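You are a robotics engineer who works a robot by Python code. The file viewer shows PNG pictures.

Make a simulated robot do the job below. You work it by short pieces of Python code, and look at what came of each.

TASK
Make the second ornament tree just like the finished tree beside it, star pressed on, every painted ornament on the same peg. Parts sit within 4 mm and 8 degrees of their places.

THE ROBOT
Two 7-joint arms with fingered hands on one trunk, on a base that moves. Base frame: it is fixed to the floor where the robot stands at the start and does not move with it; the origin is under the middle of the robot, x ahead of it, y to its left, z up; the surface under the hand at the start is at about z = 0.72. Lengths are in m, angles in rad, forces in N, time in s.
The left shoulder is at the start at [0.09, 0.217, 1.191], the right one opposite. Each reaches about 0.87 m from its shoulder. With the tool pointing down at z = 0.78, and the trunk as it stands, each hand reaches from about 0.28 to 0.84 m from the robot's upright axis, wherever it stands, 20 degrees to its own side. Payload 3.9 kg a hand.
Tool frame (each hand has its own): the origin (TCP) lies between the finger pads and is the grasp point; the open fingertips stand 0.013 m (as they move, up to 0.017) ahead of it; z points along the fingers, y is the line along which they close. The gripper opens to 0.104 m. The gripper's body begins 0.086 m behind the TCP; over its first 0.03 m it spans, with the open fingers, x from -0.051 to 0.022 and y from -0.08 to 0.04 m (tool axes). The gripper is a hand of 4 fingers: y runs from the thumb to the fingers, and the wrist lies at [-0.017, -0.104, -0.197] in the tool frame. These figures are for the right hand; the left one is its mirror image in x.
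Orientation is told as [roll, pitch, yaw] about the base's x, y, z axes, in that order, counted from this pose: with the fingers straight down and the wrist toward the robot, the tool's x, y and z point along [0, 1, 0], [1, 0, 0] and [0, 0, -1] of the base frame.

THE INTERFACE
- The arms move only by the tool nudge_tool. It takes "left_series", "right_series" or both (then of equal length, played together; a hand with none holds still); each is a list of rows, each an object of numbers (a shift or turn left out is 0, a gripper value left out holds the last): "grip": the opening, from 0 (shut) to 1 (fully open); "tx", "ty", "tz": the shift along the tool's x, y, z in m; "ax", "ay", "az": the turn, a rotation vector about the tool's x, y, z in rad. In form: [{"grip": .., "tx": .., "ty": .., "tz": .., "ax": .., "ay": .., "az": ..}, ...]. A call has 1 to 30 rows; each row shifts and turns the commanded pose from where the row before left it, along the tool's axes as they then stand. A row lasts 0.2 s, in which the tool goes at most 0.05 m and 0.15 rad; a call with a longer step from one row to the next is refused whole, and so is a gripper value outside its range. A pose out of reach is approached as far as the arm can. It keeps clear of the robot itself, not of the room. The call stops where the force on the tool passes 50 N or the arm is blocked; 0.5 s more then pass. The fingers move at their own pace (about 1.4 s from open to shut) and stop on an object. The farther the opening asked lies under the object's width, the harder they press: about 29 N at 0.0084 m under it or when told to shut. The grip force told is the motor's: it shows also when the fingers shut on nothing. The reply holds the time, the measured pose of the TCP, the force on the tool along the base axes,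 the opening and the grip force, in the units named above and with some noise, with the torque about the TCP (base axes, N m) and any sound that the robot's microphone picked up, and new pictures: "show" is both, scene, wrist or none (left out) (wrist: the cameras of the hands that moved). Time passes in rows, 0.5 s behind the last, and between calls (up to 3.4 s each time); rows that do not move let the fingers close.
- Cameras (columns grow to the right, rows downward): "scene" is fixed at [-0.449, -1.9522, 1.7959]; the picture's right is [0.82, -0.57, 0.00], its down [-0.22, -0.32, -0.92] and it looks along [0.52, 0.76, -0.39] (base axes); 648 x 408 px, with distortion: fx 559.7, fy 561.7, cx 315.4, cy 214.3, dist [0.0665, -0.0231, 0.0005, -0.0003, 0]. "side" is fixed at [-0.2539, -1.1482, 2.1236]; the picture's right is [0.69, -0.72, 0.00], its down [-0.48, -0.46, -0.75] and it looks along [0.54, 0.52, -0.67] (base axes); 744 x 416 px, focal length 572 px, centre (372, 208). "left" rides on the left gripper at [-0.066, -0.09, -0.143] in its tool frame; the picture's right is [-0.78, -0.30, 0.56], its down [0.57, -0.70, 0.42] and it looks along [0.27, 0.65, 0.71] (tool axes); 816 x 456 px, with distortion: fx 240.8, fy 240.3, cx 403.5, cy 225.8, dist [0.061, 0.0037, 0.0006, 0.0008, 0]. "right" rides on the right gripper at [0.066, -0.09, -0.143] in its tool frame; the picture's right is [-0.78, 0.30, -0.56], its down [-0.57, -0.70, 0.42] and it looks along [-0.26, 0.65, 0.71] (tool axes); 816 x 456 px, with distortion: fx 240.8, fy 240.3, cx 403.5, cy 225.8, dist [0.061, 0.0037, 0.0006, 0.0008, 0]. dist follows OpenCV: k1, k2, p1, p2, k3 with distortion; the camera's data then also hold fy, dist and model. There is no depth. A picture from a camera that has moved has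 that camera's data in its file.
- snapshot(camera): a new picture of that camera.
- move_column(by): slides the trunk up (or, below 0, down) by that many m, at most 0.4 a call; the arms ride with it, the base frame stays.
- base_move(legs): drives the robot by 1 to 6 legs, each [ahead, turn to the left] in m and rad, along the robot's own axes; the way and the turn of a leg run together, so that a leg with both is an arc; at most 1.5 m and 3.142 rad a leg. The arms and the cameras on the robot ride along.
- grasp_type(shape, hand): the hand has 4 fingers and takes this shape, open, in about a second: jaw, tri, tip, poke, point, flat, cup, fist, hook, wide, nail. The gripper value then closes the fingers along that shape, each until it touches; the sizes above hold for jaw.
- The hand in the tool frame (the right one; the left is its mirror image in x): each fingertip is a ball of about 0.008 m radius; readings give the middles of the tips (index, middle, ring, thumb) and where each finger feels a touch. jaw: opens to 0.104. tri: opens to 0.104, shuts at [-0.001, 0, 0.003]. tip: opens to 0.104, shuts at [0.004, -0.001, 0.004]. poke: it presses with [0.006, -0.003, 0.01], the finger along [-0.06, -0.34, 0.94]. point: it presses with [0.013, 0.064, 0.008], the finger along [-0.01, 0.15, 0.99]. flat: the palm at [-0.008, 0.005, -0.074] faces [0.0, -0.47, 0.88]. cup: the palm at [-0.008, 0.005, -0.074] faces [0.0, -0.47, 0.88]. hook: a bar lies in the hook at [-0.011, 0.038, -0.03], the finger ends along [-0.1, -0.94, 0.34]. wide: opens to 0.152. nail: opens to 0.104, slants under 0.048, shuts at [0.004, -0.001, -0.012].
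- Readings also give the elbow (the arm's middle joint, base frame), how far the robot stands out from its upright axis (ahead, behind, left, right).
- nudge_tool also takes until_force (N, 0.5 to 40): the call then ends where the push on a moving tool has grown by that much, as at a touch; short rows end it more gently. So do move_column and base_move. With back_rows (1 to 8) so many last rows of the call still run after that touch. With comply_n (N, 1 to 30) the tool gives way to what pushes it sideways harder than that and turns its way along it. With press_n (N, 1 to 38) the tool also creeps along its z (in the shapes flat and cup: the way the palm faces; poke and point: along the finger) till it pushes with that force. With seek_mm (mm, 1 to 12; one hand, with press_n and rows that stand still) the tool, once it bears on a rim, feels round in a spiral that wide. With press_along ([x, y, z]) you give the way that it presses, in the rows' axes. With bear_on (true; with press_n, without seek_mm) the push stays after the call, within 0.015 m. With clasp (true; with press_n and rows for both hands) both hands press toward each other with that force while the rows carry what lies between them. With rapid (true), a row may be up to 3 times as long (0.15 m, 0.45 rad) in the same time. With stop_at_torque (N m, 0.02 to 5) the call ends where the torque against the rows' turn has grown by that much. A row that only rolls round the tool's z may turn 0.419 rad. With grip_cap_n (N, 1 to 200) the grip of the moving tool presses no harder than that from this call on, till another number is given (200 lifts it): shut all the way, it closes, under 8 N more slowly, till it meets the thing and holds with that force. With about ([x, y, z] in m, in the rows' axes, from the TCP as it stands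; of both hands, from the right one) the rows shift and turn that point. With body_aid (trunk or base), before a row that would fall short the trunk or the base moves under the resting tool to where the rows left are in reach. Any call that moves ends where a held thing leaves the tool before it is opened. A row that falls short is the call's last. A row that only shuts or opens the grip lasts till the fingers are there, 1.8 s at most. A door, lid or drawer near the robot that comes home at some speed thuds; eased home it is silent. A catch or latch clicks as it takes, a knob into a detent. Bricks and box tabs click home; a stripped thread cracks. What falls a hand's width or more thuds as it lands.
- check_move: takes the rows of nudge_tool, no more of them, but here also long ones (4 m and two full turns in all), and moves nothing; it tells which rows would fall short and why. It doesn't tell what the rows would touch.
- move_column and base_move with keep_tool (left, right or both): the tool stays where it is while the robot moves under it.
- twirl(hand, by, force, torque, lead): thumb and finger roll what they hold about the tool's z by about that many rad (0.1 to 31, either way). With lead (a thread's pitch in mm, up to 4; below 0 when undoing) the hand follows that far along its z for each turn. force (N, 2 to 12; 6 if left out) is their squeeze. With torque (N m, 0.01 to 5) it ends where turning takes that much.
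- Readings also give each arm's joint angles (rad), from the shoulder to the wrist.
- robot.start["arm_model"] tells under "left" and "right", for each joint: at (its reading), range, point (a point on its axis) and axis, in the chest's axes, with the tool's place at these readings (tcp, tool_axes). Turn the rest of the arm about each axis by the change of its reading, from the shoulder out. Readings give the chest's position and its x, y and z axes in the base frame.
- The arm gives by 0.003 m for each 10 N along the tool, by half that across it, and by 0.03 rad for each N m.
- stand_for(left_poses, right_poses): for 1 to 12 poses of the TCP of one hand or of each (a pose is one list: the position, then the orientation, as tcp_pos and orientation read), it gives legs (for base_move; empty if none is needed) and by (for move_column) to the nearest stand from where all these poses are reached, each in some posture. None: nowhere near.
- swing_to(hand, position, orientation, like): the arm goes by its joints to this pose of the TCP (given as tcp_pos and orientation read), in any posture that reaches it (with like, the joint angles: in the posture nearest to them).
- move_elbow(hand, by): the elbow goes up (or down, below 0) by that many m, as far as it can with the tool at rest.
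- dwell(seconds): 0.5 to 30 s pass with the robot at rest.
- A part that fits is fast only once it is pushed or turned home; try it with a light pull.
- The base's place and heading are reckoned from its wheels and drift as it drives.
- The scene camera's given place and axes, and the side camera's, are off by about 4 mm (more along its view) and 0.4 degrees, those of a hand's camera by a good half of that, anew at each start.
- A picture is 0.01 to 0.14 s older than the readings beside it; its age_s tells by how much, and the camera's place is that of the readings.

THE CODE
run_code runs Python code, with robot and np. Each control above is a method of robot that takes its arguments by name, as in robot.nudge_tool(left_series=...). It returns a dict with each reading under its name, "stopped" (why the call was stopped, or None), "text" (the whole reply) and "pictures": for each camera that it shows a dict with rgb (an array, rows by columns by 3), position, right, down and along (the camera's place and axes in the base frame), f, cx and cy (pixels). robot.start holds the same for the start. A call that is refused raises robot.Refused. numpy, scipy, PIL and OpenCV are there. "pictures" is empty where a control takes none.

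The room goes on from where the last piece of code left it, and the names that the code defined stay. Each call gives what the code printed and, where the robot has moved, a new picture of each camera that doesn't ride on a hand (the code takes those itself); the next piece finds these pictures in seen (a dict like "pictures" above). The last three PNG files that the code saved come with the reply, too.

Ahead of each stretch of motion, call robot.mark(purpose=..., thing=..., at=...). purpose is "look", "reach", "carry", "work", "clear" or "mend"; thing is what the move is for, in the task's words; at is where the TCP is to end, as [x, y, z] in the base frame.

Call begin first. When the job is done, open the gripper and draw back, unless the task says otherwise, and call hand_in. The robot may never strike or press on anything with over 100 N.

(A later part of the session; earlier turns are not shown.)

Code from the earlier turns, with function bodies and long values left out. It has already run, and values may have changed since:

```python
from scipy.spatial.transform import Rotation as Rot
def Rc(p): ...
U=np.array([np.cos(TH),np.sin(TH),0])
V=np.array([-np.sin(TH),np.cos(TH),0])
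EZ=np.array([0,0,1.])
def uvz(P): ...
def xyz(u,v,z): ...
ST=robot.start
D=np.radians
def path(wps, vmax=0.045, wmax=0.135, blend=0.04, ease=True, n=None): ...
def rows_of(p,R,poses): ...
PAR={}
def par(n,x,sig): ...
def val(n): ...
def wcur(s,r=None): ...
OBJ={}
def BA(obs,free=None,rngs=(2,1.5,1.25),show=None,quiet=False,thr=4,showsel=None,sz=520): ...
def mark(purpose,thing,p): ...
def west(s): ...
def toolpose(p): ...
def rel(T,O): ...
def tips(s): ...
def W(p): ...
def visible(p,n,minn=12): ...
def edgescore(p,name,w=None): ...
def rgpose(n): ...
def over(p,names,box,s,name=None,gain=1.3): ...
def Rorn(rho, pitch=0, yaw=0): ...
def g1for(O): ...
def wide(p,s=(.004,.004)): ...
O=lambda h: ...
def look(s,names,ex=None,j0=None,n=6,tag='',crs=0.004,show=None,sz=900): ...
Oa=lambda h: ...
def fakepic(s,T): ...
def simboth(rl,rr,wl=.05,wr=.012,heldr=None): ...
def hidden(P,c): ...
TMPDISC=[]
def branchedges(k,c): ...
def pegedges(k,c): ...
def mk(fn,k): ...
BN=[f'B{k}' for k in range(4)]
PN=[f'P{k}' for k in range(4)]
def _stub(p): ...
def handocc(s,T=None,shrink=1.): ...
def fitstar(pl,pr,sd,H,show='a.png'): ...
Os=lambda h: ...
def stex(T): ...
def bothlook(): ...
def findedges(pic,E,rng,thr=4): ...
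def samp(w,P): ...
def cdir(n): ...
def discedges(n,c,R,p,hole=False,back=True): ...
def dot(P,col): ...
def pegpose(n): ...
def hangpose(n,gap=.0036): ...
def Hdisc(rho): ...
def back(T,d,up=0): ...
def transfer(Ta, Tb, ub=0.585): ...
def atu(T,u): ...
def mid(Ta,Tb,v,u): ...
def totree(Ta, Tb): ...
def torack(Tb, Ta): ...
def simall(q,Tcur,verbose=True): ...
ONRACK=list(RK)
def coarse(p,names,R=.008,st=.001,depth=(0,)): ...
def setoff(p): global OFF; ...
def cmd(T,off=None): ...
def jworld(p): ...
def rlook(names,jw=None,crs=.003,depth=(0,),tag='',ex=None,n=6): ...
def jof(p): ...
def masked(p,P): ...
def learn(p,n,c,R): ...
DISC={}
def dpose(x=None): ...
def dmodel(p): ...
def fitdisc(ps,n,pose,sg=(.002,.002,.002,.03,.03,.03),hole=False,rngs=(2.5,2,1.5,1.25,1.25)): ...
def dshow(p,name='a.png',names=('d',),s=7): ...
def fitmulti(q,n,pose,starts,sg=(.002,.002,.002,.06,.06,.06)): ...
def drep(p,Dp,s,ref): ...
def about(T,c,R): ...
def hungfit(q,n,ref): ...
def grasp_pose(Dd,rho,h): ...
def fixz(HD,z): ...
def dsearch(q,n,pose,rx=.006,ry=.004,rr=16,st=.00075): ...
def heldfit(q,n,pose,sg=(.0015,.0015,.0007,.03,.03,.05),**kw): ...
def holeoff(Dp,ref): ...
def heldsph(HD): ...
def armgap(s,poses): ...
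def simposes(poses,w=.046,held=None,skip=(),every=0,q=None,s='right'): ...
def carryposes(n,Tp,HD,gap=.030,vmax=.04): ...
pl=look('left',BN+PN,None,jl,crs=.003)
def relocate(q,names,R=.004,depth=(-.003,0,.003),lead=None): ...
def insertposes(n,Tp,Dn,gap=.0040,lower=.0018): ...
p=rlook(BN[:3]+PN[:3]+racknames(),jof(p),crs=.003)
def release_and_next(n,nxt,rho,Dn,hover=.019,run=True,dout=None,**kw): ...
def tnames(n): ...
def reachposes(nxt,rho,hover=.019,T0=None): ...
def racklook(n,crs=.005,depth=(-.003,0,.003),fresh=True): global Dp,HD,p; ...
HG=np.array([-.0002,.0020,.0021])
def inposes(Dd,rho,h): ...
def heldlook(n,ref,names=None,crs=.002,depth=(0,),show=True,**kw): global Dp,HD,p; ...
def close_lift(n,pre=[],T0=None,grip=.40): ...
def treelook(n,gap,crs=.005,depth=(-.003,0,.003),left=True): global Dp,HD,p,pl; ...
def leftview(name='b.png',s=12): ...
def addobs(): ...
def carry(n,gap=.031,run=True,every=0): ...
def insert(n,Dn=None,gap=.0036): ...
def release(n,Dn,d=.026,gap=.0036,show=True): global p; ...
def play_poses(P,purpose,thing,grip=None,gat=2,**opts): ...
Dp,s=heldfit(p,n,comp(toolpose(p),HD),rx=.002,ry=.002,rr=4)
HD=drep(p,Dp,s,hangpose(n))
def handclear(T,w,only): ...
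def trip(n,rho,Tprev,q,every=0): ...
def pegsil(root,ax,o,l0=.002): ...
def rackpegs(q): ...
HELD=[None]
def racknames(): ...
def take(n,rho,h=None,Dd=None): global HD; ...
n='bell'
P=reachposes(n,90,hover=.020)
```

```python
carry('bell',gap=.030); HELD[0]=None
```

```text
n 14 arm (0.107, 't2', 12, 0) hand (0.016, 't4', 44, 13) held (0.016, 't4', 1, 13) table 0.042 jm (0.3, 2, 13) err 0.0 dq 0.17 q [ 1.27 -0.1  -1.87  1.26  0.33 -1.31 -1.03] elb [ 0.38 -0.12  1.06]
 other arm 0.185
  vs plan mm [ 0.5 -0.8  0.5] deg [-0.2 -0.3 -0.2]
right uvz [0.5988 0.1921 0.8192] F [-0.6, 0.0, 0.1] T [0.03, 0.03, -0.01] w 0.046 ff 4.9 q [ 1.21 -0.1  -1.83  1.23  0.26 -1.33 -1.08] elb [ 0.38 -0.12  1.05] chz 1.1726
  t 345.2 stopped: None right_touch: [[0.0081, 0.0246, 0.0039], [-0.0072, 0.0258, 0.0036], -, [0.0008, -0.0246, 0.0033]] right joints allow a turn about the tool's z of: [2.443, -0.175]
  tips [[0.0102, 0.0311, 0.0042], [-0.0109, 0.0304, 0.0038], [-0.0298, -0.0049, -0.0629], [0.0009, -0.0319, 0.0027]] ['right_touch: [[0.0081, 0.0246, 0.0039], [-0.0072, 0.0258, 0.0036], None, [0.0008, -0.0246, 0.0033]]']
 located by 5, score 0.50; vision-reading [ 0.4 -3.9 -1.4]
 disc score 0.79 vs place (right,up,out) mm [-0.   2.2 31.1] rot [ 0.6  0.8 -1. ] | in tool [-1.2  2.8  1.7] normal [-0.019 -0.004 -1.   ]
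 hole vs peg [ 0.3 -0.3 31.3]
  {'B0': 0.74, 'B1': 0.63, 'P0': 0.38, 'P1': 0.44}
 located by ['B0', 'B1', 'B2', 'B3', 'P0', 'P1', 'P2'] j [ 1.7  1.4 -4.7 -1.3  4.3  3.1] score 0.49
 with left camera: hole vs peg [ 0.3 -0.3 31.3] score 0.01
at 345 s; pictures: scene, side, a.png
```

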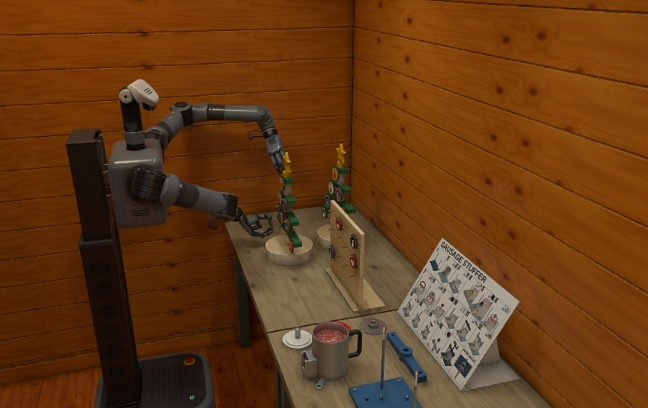

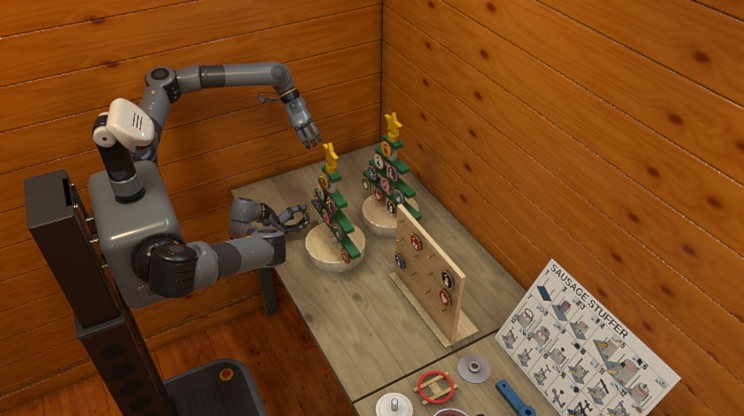

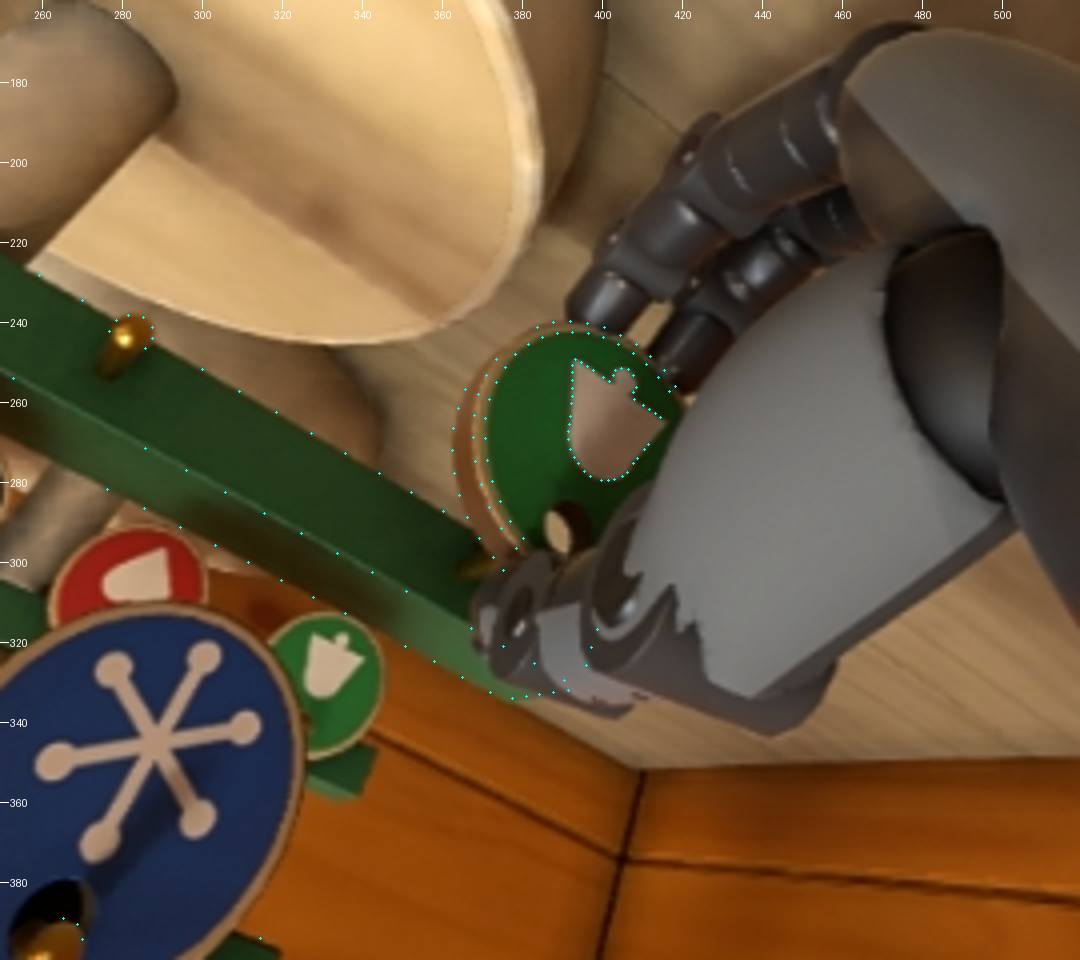

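```python
Dp=fitdisc([p],n,Dp,sg=(1e-5,)*6,rngs=(1.25,)); leftview()
TMPDISC[:]=[]
def pegover(q,n,box,s,name,extra=()):
    a,R=pegpose(n); OBJ['tp']=([],lambda w:pegsil(a,-R[:,0],w['position'],l0=0)); over(q,['tp']+list(extra),box,s,name,gain=2.2)
pegover(p,n,(170,140,420,345),5,'a.png',BN+PN); TMPDISC[:]=[Dp]
print((val(p['id'])*1000).round(1))
```

```text
[-3.9 -2.5 -0.1  2.2 -3.   2.5]
at 345 s; pictures: b.png, a.png
```

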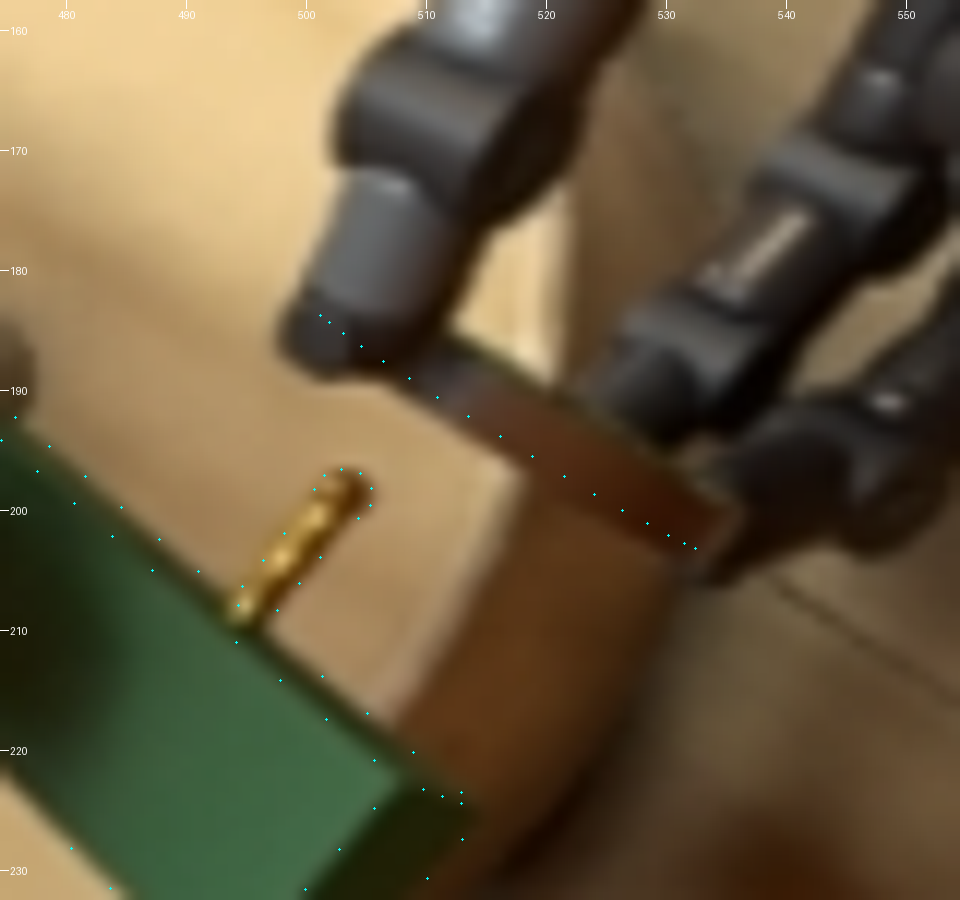

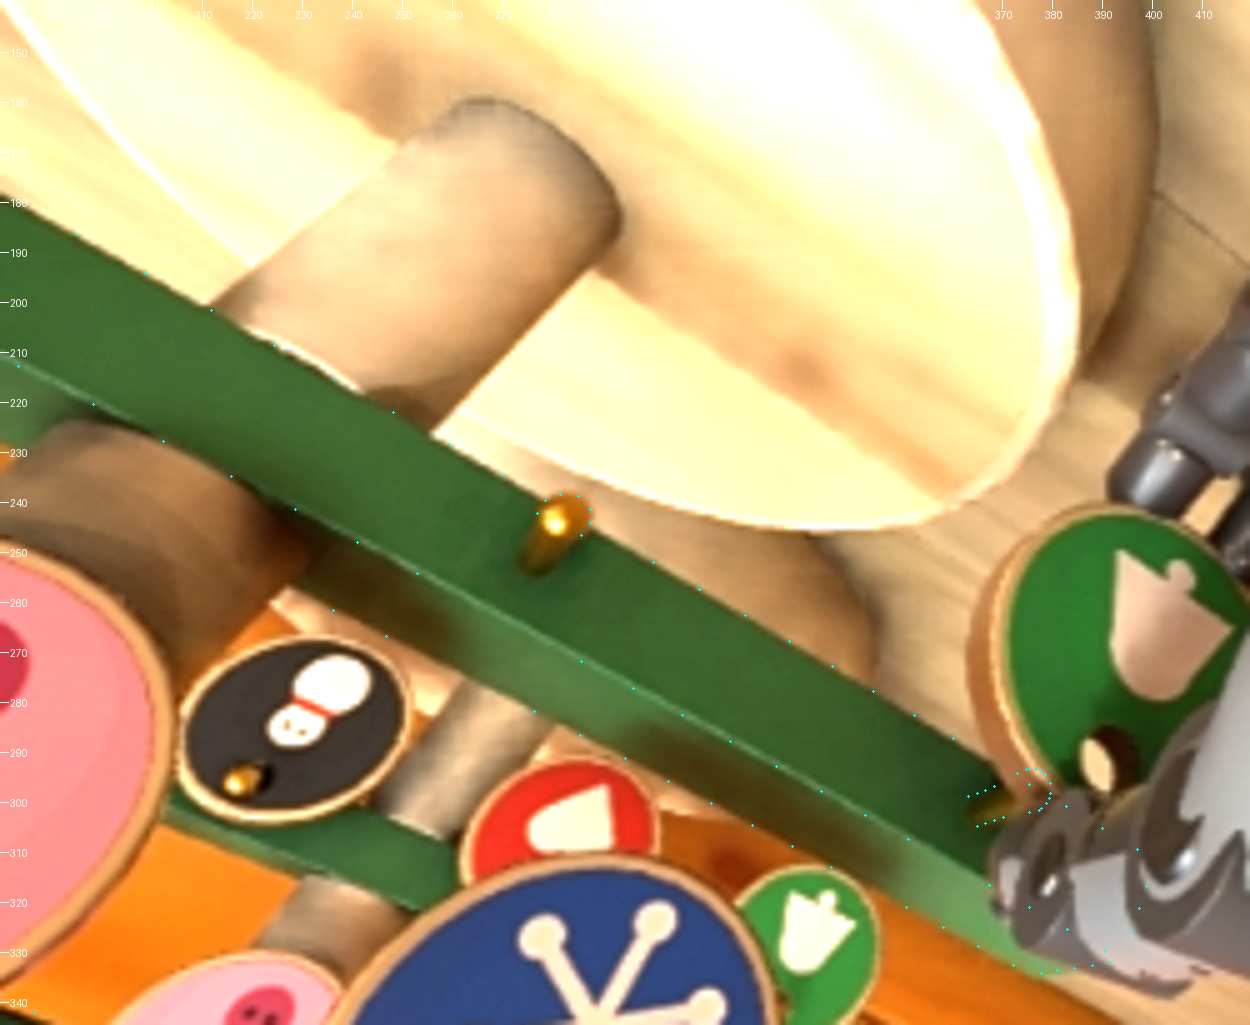

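```python
def joint(n,shift=0.,names=None):
    global Dp,HD
    w=W(p); d=Dp[0]-w['position']; d/=np.linalg.norm(d)
    val(p['id'])[:3]+=Rc(w)@d*shift; PAR[p['id']]['m'][:3]=val(p['id'])[:3]; PAR[p['id']]['m'][3:]=0; wide(p,(.004,.003))
    DISC.update(base=(Dp[0]+d*shift,Dp[1]),n=n,hole=False); par('d',np.zeros(6),(.003,.003,.003,.02,.02,.02)); val('d')[:]=0; TMPDISC[:]=[dpose()]
    obs=[(p,k) for k in BN+PN+racknames() if visible(p,k)]+[(pl,k) for k in BN+PN if visible(pl,k)]+[(p,'d'),(pl,'d')]
    BA(obs,free=['j','d'],rngs=(2,1.5,1.25,1.25),thr=3,quiet=True); Dp=dpose(); setoff(p)
    HD=drep(p,Dp,edgescore(p,'d'),hangpose(n)); print(' hole vs peg',holeoff(Dp,hangpose(n)),'left score',round(edgescore(pl,'d'),2),{k:round(float(edgescore(q,k)),2) for q,k in obs if q is p},'vision-reading',(uvz(toolpose(p)[0]-wcur('right',ST)[0])*1000).round(1),(val(p['id'])*1000).round(1))
joint(n,.0027); leftview()
TMPDISC[:]=[]; pegover(p,n,(260,220,420,345),8,'a.png',BN+PN); TMPDISC[:]=[Dp]
```

```text
disc score 0.8 vs place (right,up,out) mm [-0.1  1.2 29. ] rot [ 0.8  1.  -1. ] | in tool [-1.3  2.9  1.9] normal [-0.012 -0.005 -1.   ]
 hole vs peg [ 0.2 -1.3 29.2] left score 0.69 {'B0': 0.74, 'B1': 0.32, 'P0': 0.53, 'P1': 0.18, 'd': 0.8} vision-reading [ 2.4 -3.8 -2.3] [-3.9 -2.5  2.   3.5  2.   2.8]
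at 345 s; pictures: b.png, a.png
```

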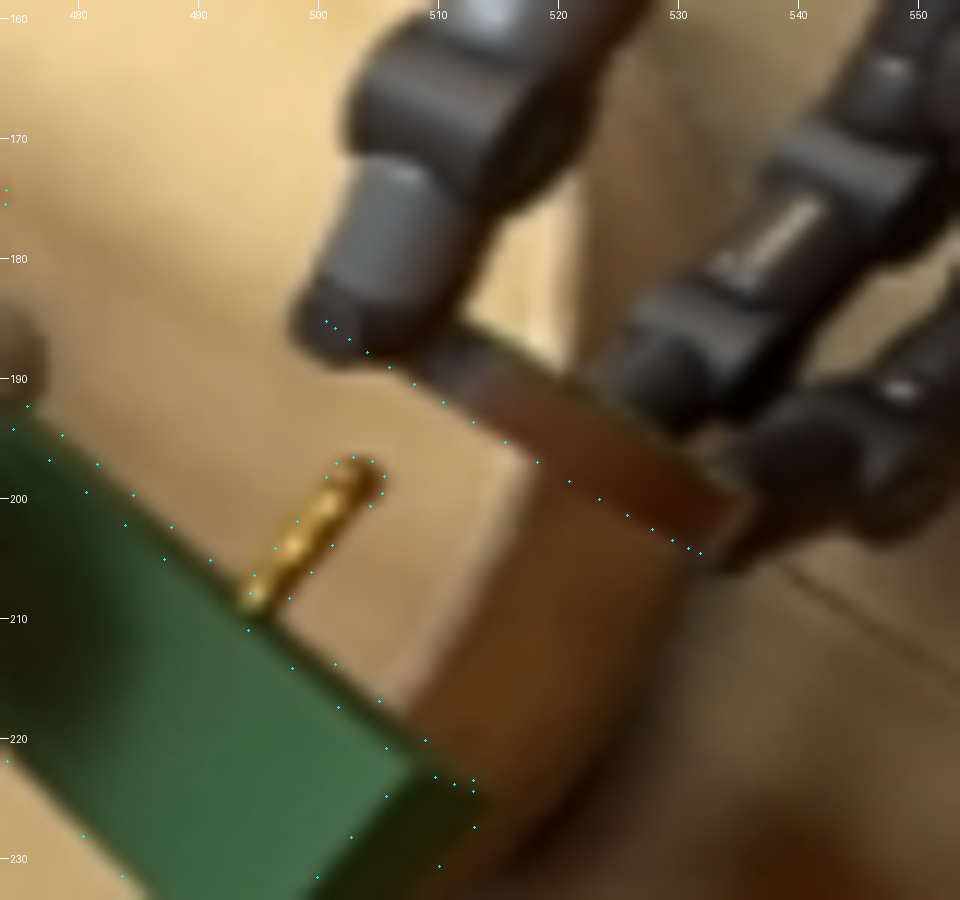

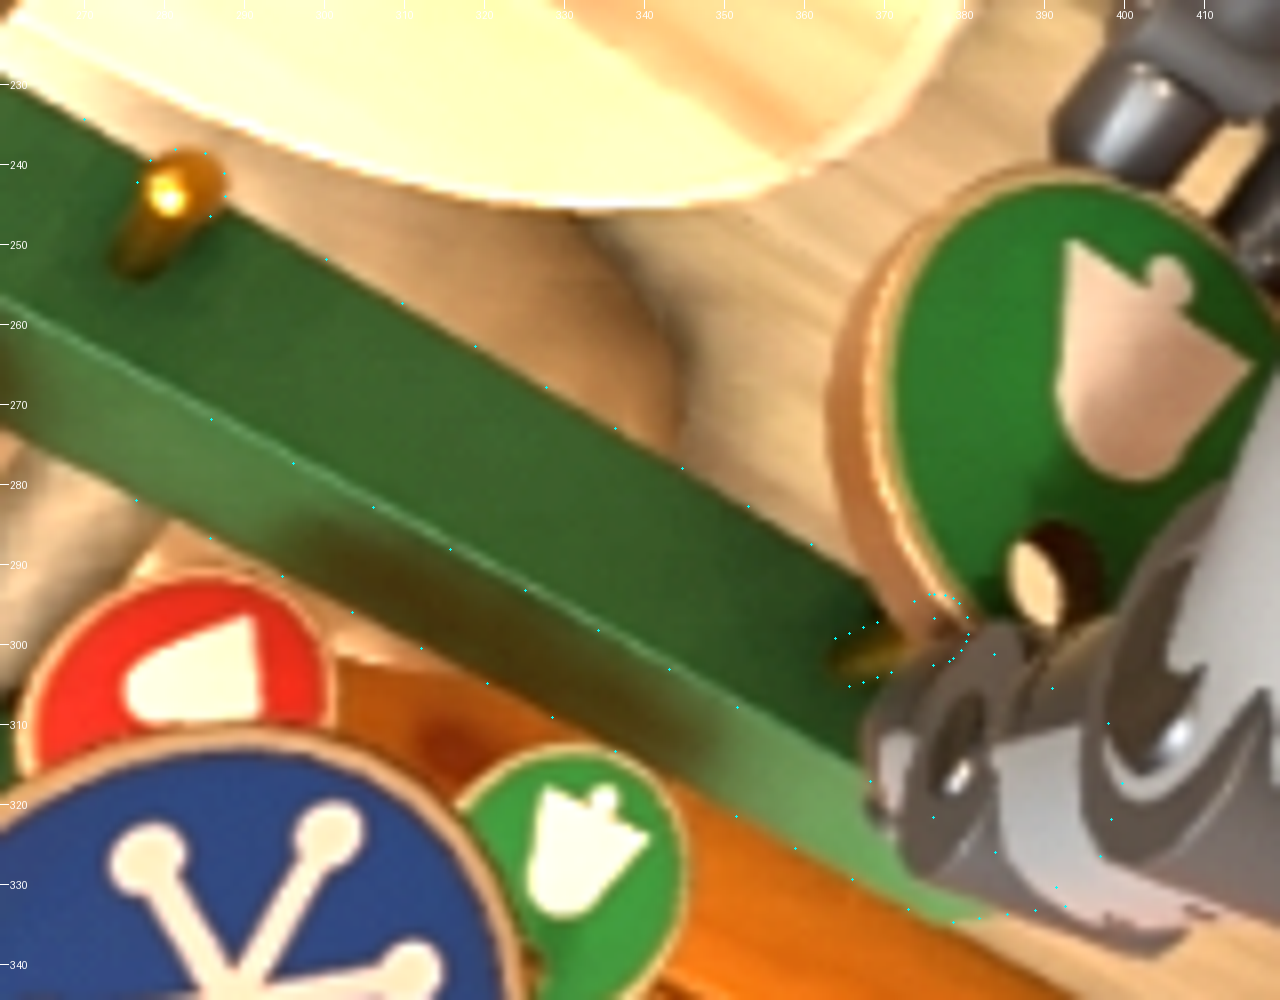

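```python
r=insert(n,(Dp[0]-V*.0003,Dp[1]),gap=.0038)
```

```text
vs plan mm [ 0.4 -0.5 -0.2] deg [ 0.  -0.2  0.1]
right uvz [0.6279 0.1926 0.818 ] F [0.6, -0.1, 0.4] T [-0.03, 0.02, -0.01] w 0.0457 ff 4.8 q [ 1.22 -0.12 -1.82  1.12  0.28 -1.24 -1.12] elb [ 0.37 -0.12  1.05] chz 1.1726
  t 347.5 stopped: None right_touch: [[0.0073, 0.0254, 0.004], [-0.0083, 0.0252, 0.0041], -, [0.0008, -0.0248, 0.0036]] right joints allow a turn about the tool's z of: [2.269, -0.175]
  tips [[0.0102, 0.0311, 0.0042], [-0.0109, 0.0304, 0.0038], [-0.0298, -0.0049, -0.0629], [0.0009, -0.0319, 0.0027]] ['right_touch: [[0.0073, 0.0254, 0.004], [-0.0083, 0.0252, 0.0041], None, [0.0008, -0.0248, 0.0036]]']
 located by 3, score 0.65; vision-reading [ 2.4 -3.1 -1.6]
 disc score 0.82 vs place (right,up,out) mm [-1.4  0.8 -0.1] rot [ 0.8  1.4 -0.8] | in tool [-1.3  2.9  1.9] normal [-0.015 -0.005 -1.   ]
 hole vs peg [-1.2 -1.7  0.1]
at 347 s; pictures: scene, side, a.png
```

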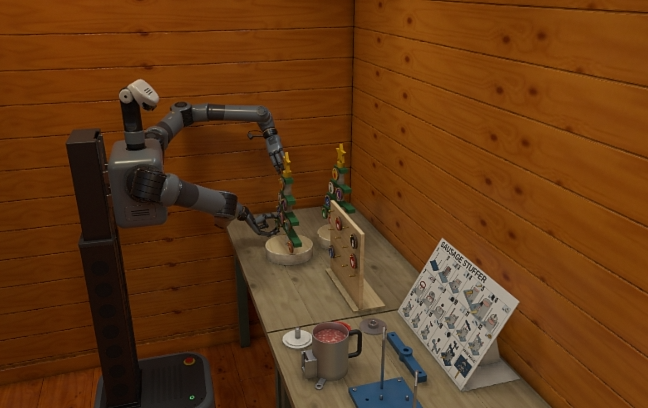

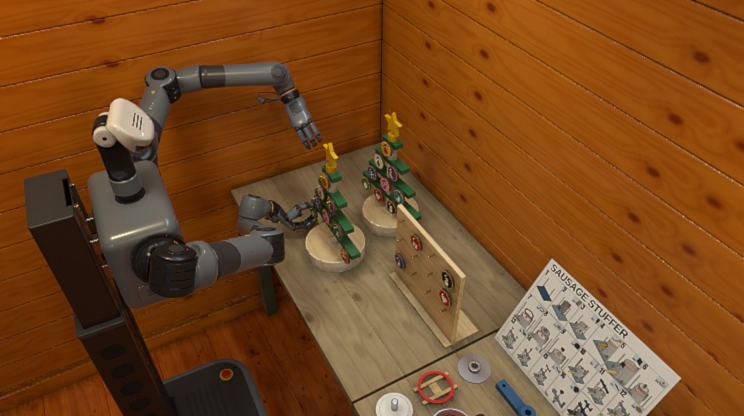

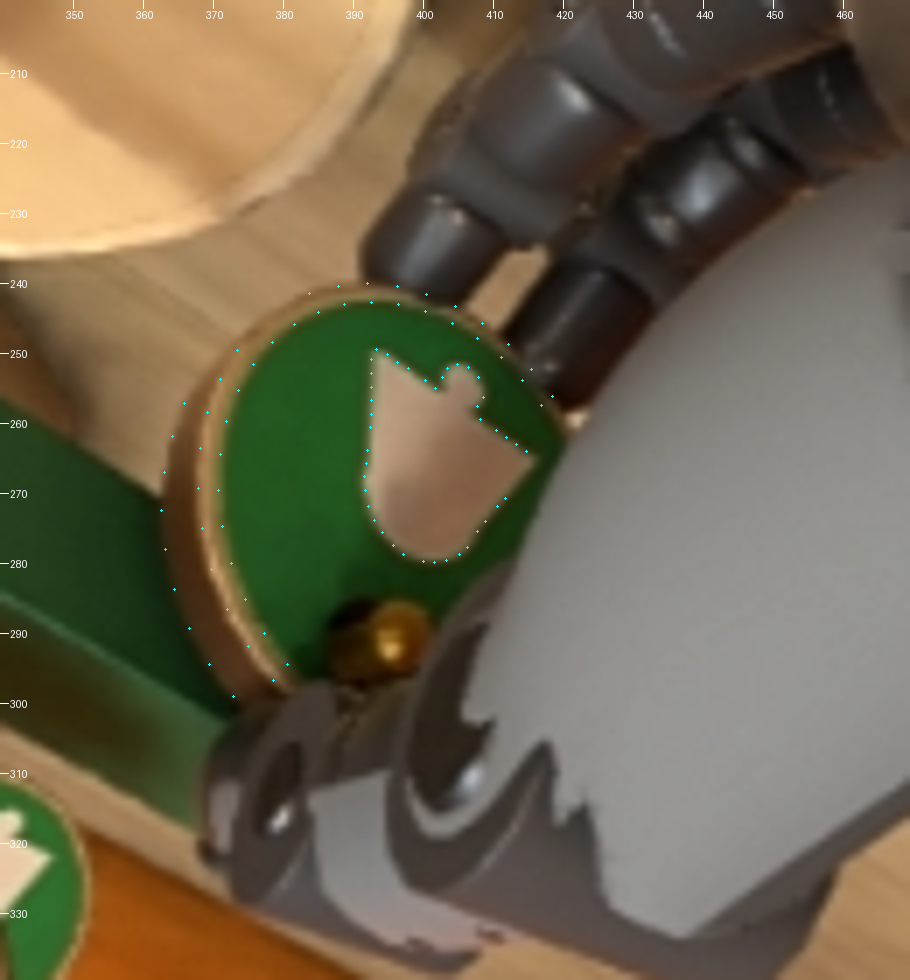

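```python
Dq=release('bell',(Dp[0]-V*.0005,Dp[1]))
n='heart'; RH=165
def wp(u,v,z,rho): return (xyz(u,v,z) if 0 else U*u+V*v+EZ*z,Rorn(D(rho)))
T0=toolpose(p); Ta=back(grasp_pose(rgpose(n),RH,HG),.020-HG[2]); print(uvz(T0[0]),uvz(Ta[0]),uvz(wp(.5,.1,.9,90)[0]))
for sched in [(95,125,160),(100,145,165),(105,160,165)]:
    w=[T0,wp(.584,.165,.832,sched[0]),wp(.582,.02,.875,sched[1]),wp(.60,-.15,.89,sched[2]),back(Ta,.03),Ta]
    P=[cmd(T) for T in path(w,vmax=.045,blend=.03)]; simposes(P,w=.058,skip=('rackorn',),every=2 if sched[1]==145 else 0)
```

```text
vs plan mm [ 0.1 -1.2 -0.7] deg [ 0.1 -0.2 -0.1]
right uvz [0.6017 0.1912 0.8173] F [0.8, -0.1, 0.2] T [-0.03, 0.0, -0.03] w 0.0573 ff 0.1 q [ 1.2  -0.1  -1.83  1.22  0.26 -1.31 -1.09] elb [ 0.38 -0.12  1.05] chz 1.1726
  t 349.6 stopped: None right joints allow a turn about the tool's z of: [2.443, -0.175]
 located by 4, score 0.61; vision-reading [ 2.2 -3.1 -0.6]
 disc score 0.82 vs place (right,up,out) mm [ 1.1  0.2 -0.9] rot [0.  1.5 7.3] | in tool [ 0.9  4.2 29. ] normal [-0.014 -0.019 -1.   ]
[0.6039 0.1881 0.8167] [ 0.7503 -0.393   0.8982] [0.5 0.1 0.9]
 n 18 arm (0.116, 'pot', 12, 17) hand (0.019, 'base2', 7, 0) held (9,) table 0.05 jm (0.38, 2, 0) err 0.0 dq 0.44 q [ 1.04  1.29 -1.56  1.14 -2.48 -0.73  2.29] elb [ 0.28 -0.47  1.16]
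    0 [0.592 0.181 0.825] [ 1.19 -0.04 -1.8   1.33  0.22 -1.34 -1.03] [ 0.38 -0.14  1.05] (0.15, 'table') (0.02, 'base2', 7) (9,)
    2 [0.581 0.137 0.842] [ 1.14  0.21 -1.77  1.63  0.05 -1.31 -0.82] [ 0.39 -0.21  1.05] (0.167, 'table') (0.026, 'base2', 6) (9,)
    4 [0.581 0.09  0.856] [ 1.07  0.45 -1.75  1.82 -0.18 -1.17 -0.61] [ 0.39 -0.29  1.05] (0.167, 'table') (0.03, 't3', 44) (9,)
    6 [0.58  0.043 0.87 ] [ 0.97  0.68 -1.71  1.94 -0.44 -1.   -0.37] [ 0.36 -0.35  1.05] (0.161, 'table') (0.029, 't3', 44) (9,)
    8 [ 0.585 -0.025  0.88 ] [ 0.84  0.95 -1.62  2.   -0.74 -0.77 -0.04] [ 0.31 -0.42  1.06] (0.15, 'table') (0.024, 't3', 44) (9,)
    10 [ 0.594 -0.109  0.888] [ 0.69  1.2  -1.43  1.97 -1.21 -0.53  0.52] [ 0.25 -0.47  1.09] (0.147, 'table') (0.025, 't4', 7) (9,)
    12 [ 0.619 -0.189  0.892] [ 0.71  1.37 -1.36  1.86 -1.7  -0.47  1.2 ] [ 0.23 -0.49  1.13] (0.17, 'table') (0.065, 't4', 5) (9,)
    14 [ 0.656 -0.264  0.895] [ 0.86  1.44 -1.45  1.69 -2.05 -0.51  1.68] [ 0.24 -0.49  1.16] (0.16, 'lowstuff') (0.112, 'rack', 19) (9,)
    16 [ 0.694 -0.34   0.898] [ 0.98  1.43 -1.55  1.46 -2.3  -0.62  2.03] [ 0.25 -0.49  1.18] (0.129, 'lowstuff') (0.074, 'rack', 19) (9,)
    18 [ 0.736 -0.388  0.899] [ 1.05  1.33 -1.6   1.19 -2.43 -0.73  2.25] [ 0.28 -0.47  1.17] (0.121, 'pot') (0.032, 'rack', 19) (9,)
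 n 20 arm (0.117, 'pot', 12, 19) hand (0.02, 'base2', 7, 0) held (9,) table 0.047 jm (0.37, 2, 0) err 0.0 dq 0.38 q [ 1.06  1.29 -1.6   1.13 -2.45 -0.74  2.28] elb [ 0.29 -0.47  1.16]
 n 21 arm (0.117, 'pot', 12, 20) hand (0.017, 't3', 19, 11) held (9,) table 0.044 jm (0.36, 2, 0) err 0.0 dq 0.28 q [ 1.09  1.28 -1.65  1.13 -2.42 -0.75  2.26] elb [ 0.29 -0.47  1.17]
at 350 s; pictures: scene, side, a.png
```

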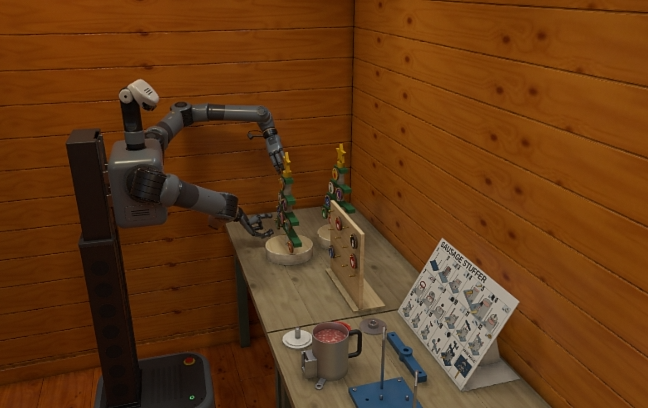

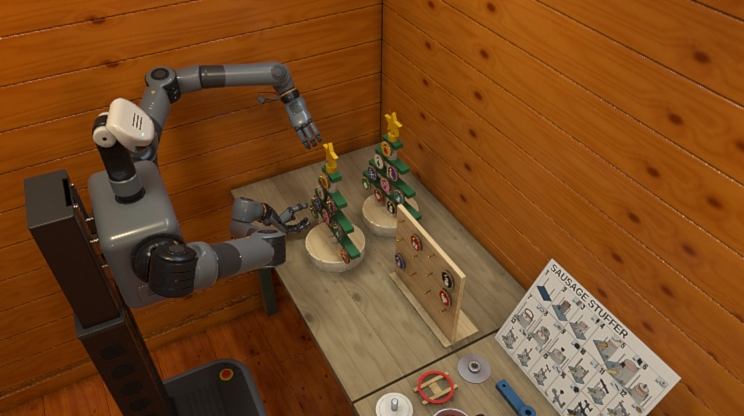

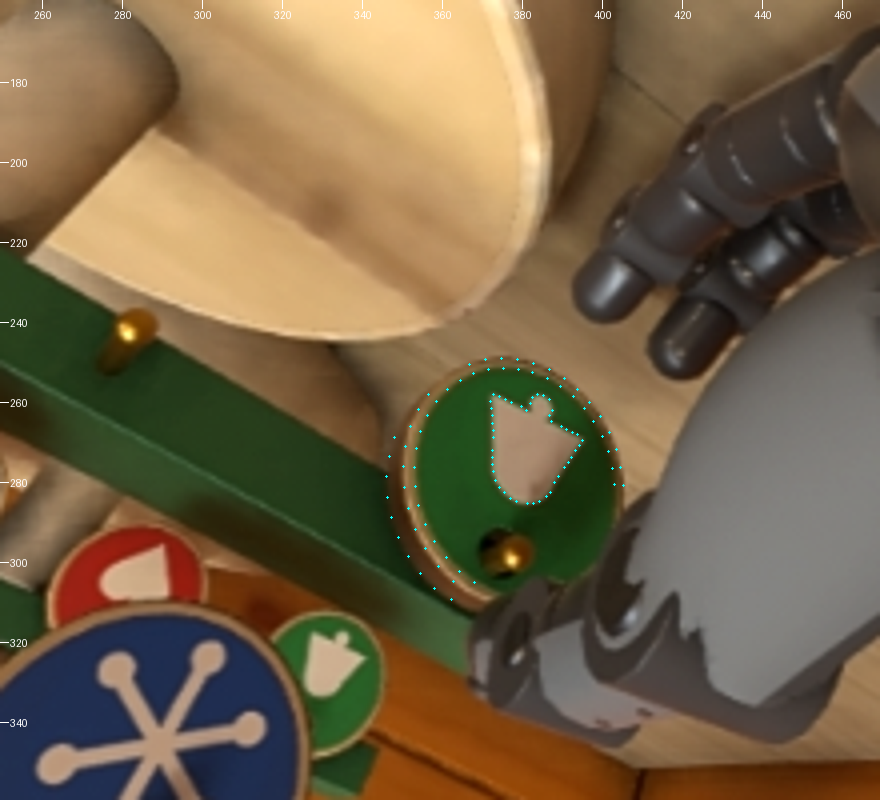

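```python
Ta=back(grasp_pose(rgpose(n),RH,HG),.024-HG[2])
w=[T0,wp(.582,.165,.832,105),wp(.577,.02,.875,160),wp(.594,-.15,.89,165),back(Ta,.03),Ta]
P=[cmd(T) for T in path(w,vmax=.042,blend=.03)]; simposes(P,w=.058); print(armgap('right',P))
r=play_poses(P,'reach','heart ornament'); tips('right')
p=rlook(racknames(),jof(p),crs=.009,depth=(-.006,-.003,0,.003,.006))
over(p,racknames()+BN,(0,0,816,456),2,'b.png')
```

```text
n 22 arm (0.118, 'pot', 12, 21) hand (0.002, 'rackorn', 19, 21) held (9,) table 0.044 jm (0.35, 2, 0) err 0.0 dq 0.25 q [ 1.1   1.3  -1.66  1.14 -2.4  -0.75  2.25] elb [ 0.29 -0.47  1.17]
0.188
  vs plan mm [1.7 1.5 0.6] deg [-0.  -0.1  0.1]
right uvz [ 0.7458 -0.3876  0.8998] F [-0.4, 0.5, -0.1] T [0.0, -0.01, -0.02] w 0.0573 ff 0.1 q [ 1.09  1.3  -1.65  1.14 -2.41 -0.75  2.25] elb [ 0.29 -0.47  1.16] chz 1.1716
  t 354.4 stopped: None right joints allow a turn about the tool's z of: [1.396, -3.142]
  tips [[0.01, 0.0353, 0.0033], [-0.011, 0.0346, 0.0042], [-0.0294, -0.0067, -0.0534], [0.0006, -0.0369, 0.0035]] []
 located by 5, score 0.64; vision-reading [ 3.6 -8.4 -3.9]
at 354 s; pictures: scene, side, b.png
```

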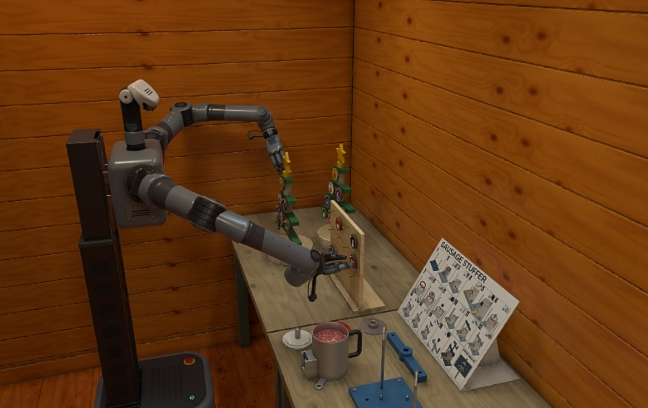

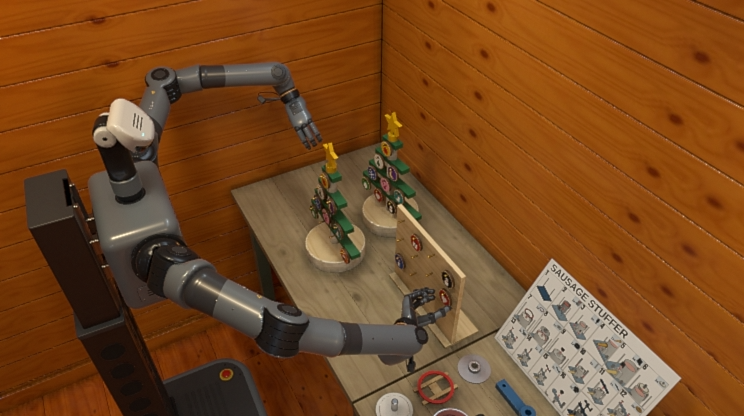

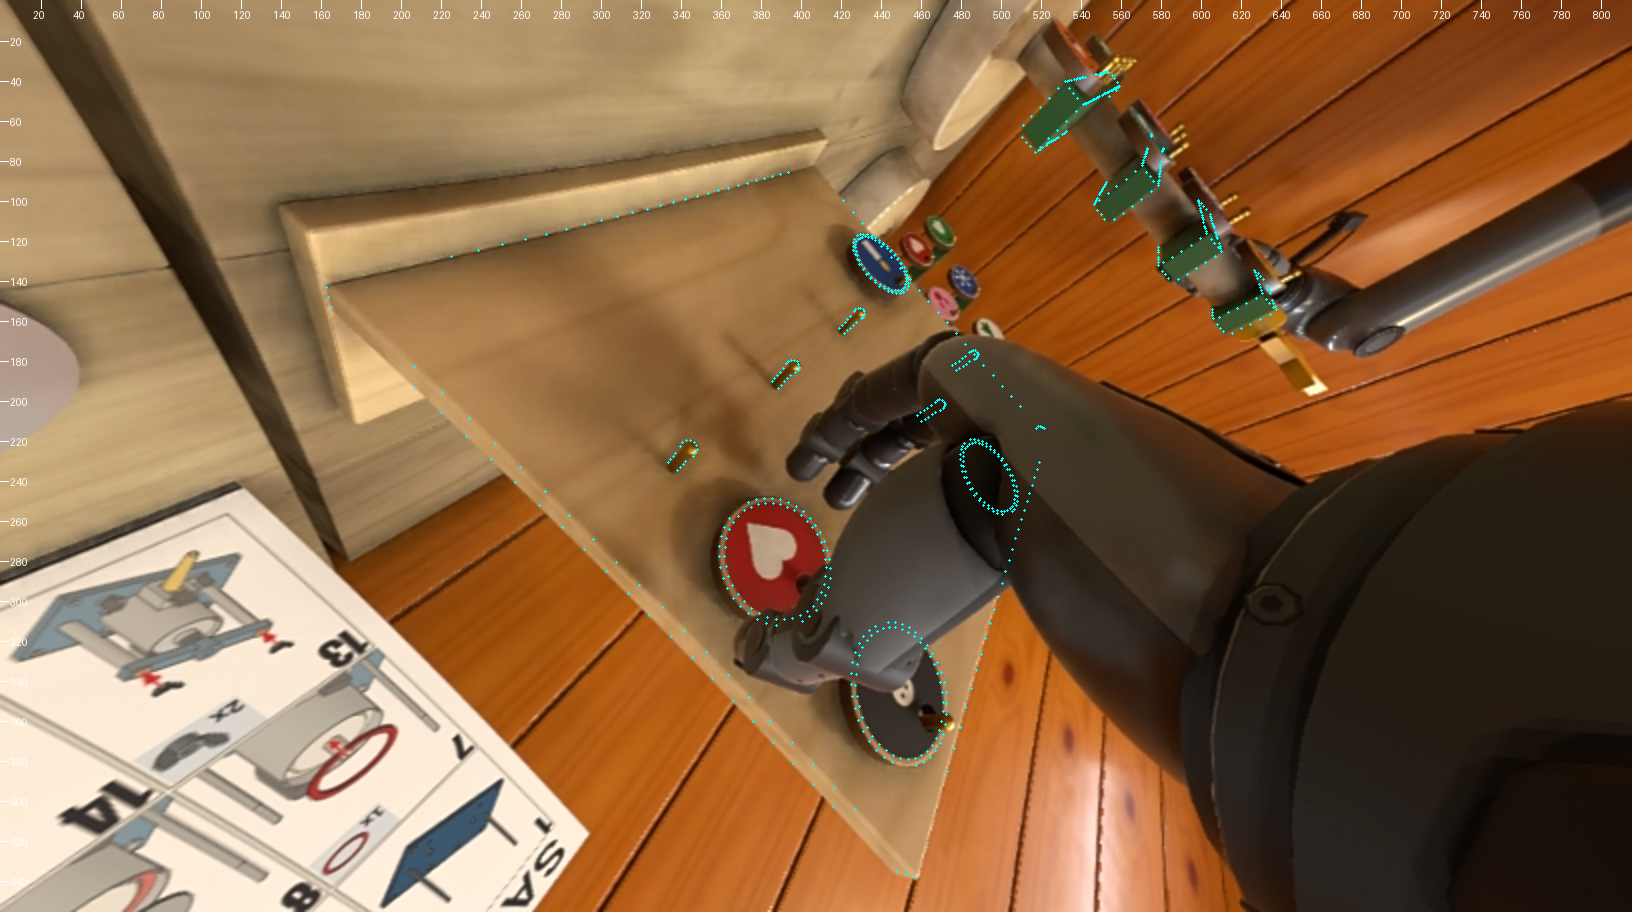

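```python
def racknames(): return ['g_'+k for k in ONRACK if k!=HELD[0]]+['rack','rp']
p=rlook(racknames()+BN,jof(p),crs=.001)
print(learn(p,n,*rgpose(n))); Dp,s=hungfit(p,n,rgpose(n)); HD=drep(p,Dp,s,rgpose(n)); Dp=fitdisc([p],n,Dp,sg=(1e-5,)*6,rngs=(1.25,)); dshow(p)
P=inposes(rgpose(n),RH,np.array([-.0006,.002,.0021])); print([(uvz(T[0]-west('right')[0])*1000).round(1) for T in P]); simposes(P,w=.056,skip=('rackorn','rack'))
print(np.degrees(Rot.from_matrix(P[-1][1]@west('right')[1].T).as_rotvec()))
```

```text
located by 9, score 0.49; vision-reading [ 3.6 -8.3 -3.9]
40
 disc score 0.82 vs place (right,up,out) mm [ 0.1 -0.1  0.2] rot [0.  0.2 0.1] | in tool [-3.3  4.3 20.7] normal [ 0.012 -0.011 -1.   ]
[array([5.6, 1.7, 1.1]), array([10.4,  2.8,  1.9]), array([15.4,  2.9,  1.9]), array([18.1,  2.9,  1.9]), array([18.9,  2.9,  1.9])]
 n 5 arm (0.115, 'pot', 12, 3) hand (0.08, 'card', 44, 4) held (9,) table 0.127 jm (0.43, 5, 2) err 0.0 dq 0.02 q [ 1.11  1.24 -1.66  1.06 -2.43 -0.77  2.29] elb [ 0.3  -0.46  1.16]
[-0.1118 -0.4445  0.5415]
at 354 s; pictures: a.png
```

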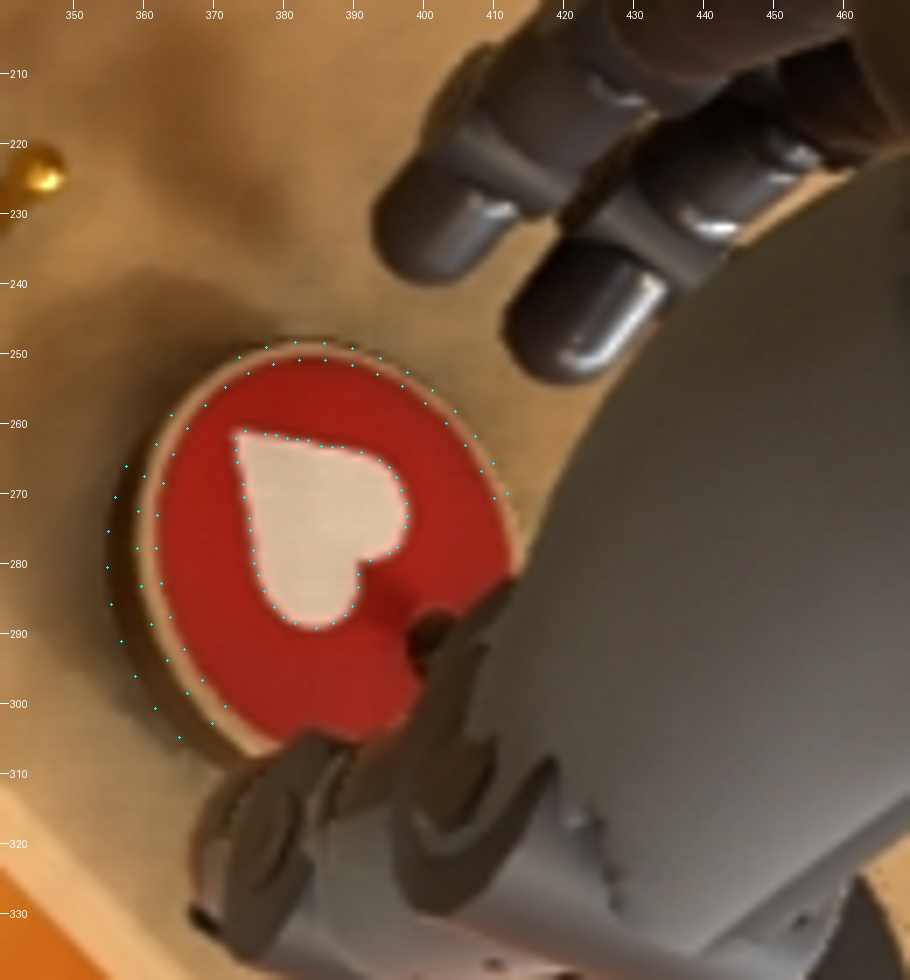

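```python
P=inposes(rgpose(n),RH,np.array([-.0006,.0022,.0022]))
r=play_poses(P,'reach','heart ornament'); tips('right')
p=rlook(racknames()+BN,jof(p),crs=.002)
Dp,s=hungfit(p,n,rgpose(n)); HD=drep(p,Dp,s,rgpose(n))
```

```text
vs plan mm [-1.6  1.2 -0.4] deg [-0.   0.5 -0.2]
right uvz [ 0.7618 -0.3847  0.901 ] F [0.1, -0.3, 0.9] T [0.04, -0.01, 0.02] w 0.0573 ff 0.1 q [ 1.12  1.24 -1.66  1.06 -2.44 -0.76  2.3 ] elb [ 0.3  -0.46  1.16] chz 1.1716
  t 355.5 stopped: None right joints allow a turn about the tool's z of: [1.222, -3.142]
  tips [[0.01, 0.0353, 0.0033], [-0.011, 0.0346, 0.0042], [-0.0294, -0.0067, -0.0534], [0.0006, -0.0369, 0.0035]] []
 located by 9, score 0.46; vision-reading [ 5.2 -8.4 -3.9]
 disc score 0.84 vs place (right,up,out) mm [-0.1 -0.1  0. ] rot [-0.   0.6  0.3] | in tool [-1.3  1.9  3.2] normal [ 0.009 -0.009 -1.   ]
at 355 s; pictures: scene, side
```

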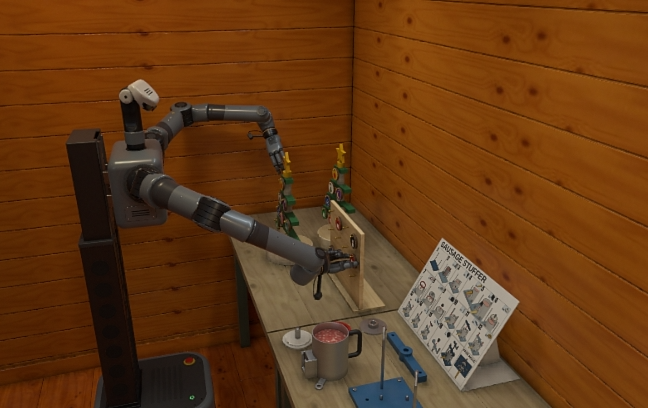

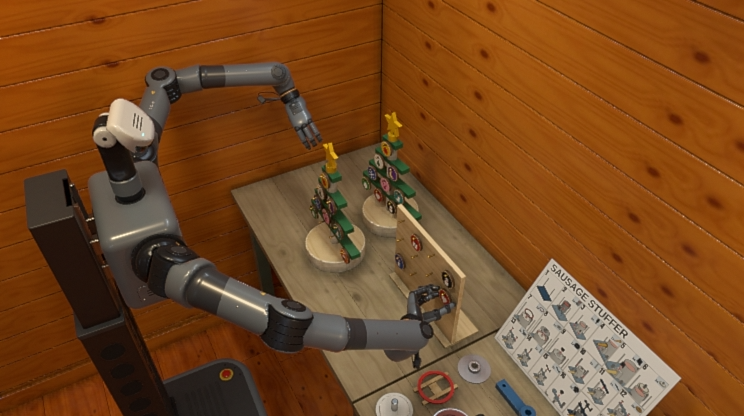

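```python
h=np.array([-.0007,.0022,.0020]); Tg=cmd(grasp_pose(rgpose(n),RH,h)); print(uvz(Tg[0]-west('right')[0])*1000)
mark('reach','heart ornament',Tg[0]); close_lift(n,rows_of(*west('right'),[Tg])+[{}],Tg); HELD[0]=n
HD=rel(grasp_pose(rgpose(n),RH,h),rgpose(n)); heldlook(n,rgpose(n),racknames()+BN)
```

```text
[ 1.2512 -0.2262  0.6806]
  vs plan mm [-0.1  0.3  0.8] deg [-0.1  0.2 -0.1]
right uvz [ 0.764  -0.3854  0.9051] F [-1.0, -1.4, -0.1] T [0.01, -0.01, -0.08] w 0.0466 ff 4.8 q [ 1.12  1.24 -1.66  1.06 -2.44 -0.76  2.3 ] elb [ 0.3  -0.46  1.16] chz 1.1716
  t 356.9 stopped: None right_touch: [[0.0081, 0.0237, 0.0036], [-0.0085, 0.0238, 0.0033], -, [0.0019, -0.029, 0.0054]] right joints allow a turn about the tool's z of: [1.222, -3.142]
  tips [[0.0099, 0.0295, 0.0042], [-0.0113, 0.0296, 0.0031], [-0.0311, -0.0071, -0.0568], [-0.0004, -0.0336, 0.0027]] ['right_touch: [[0.0081, 0.0237, 0.0036], [-0.0085, 0.0238, 0.0033], None, [0.0019, -0.029, 0.0054]]']
 located by 8, score 0.45; vision-reading [ 4.4 -7.7 -4.4]
 disc score 0.82 vs place (right,up,out) mm [0.6 1.9 0.6] rot [-1.   0.2  2.6] | in tool [0.6 1.6 1.3] normal [-0.015 -0.011 -1.   ]
 hole vs peg [-0.1 -0.7  0.3]
at 357 s; pictures: scene, side, a.png
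```

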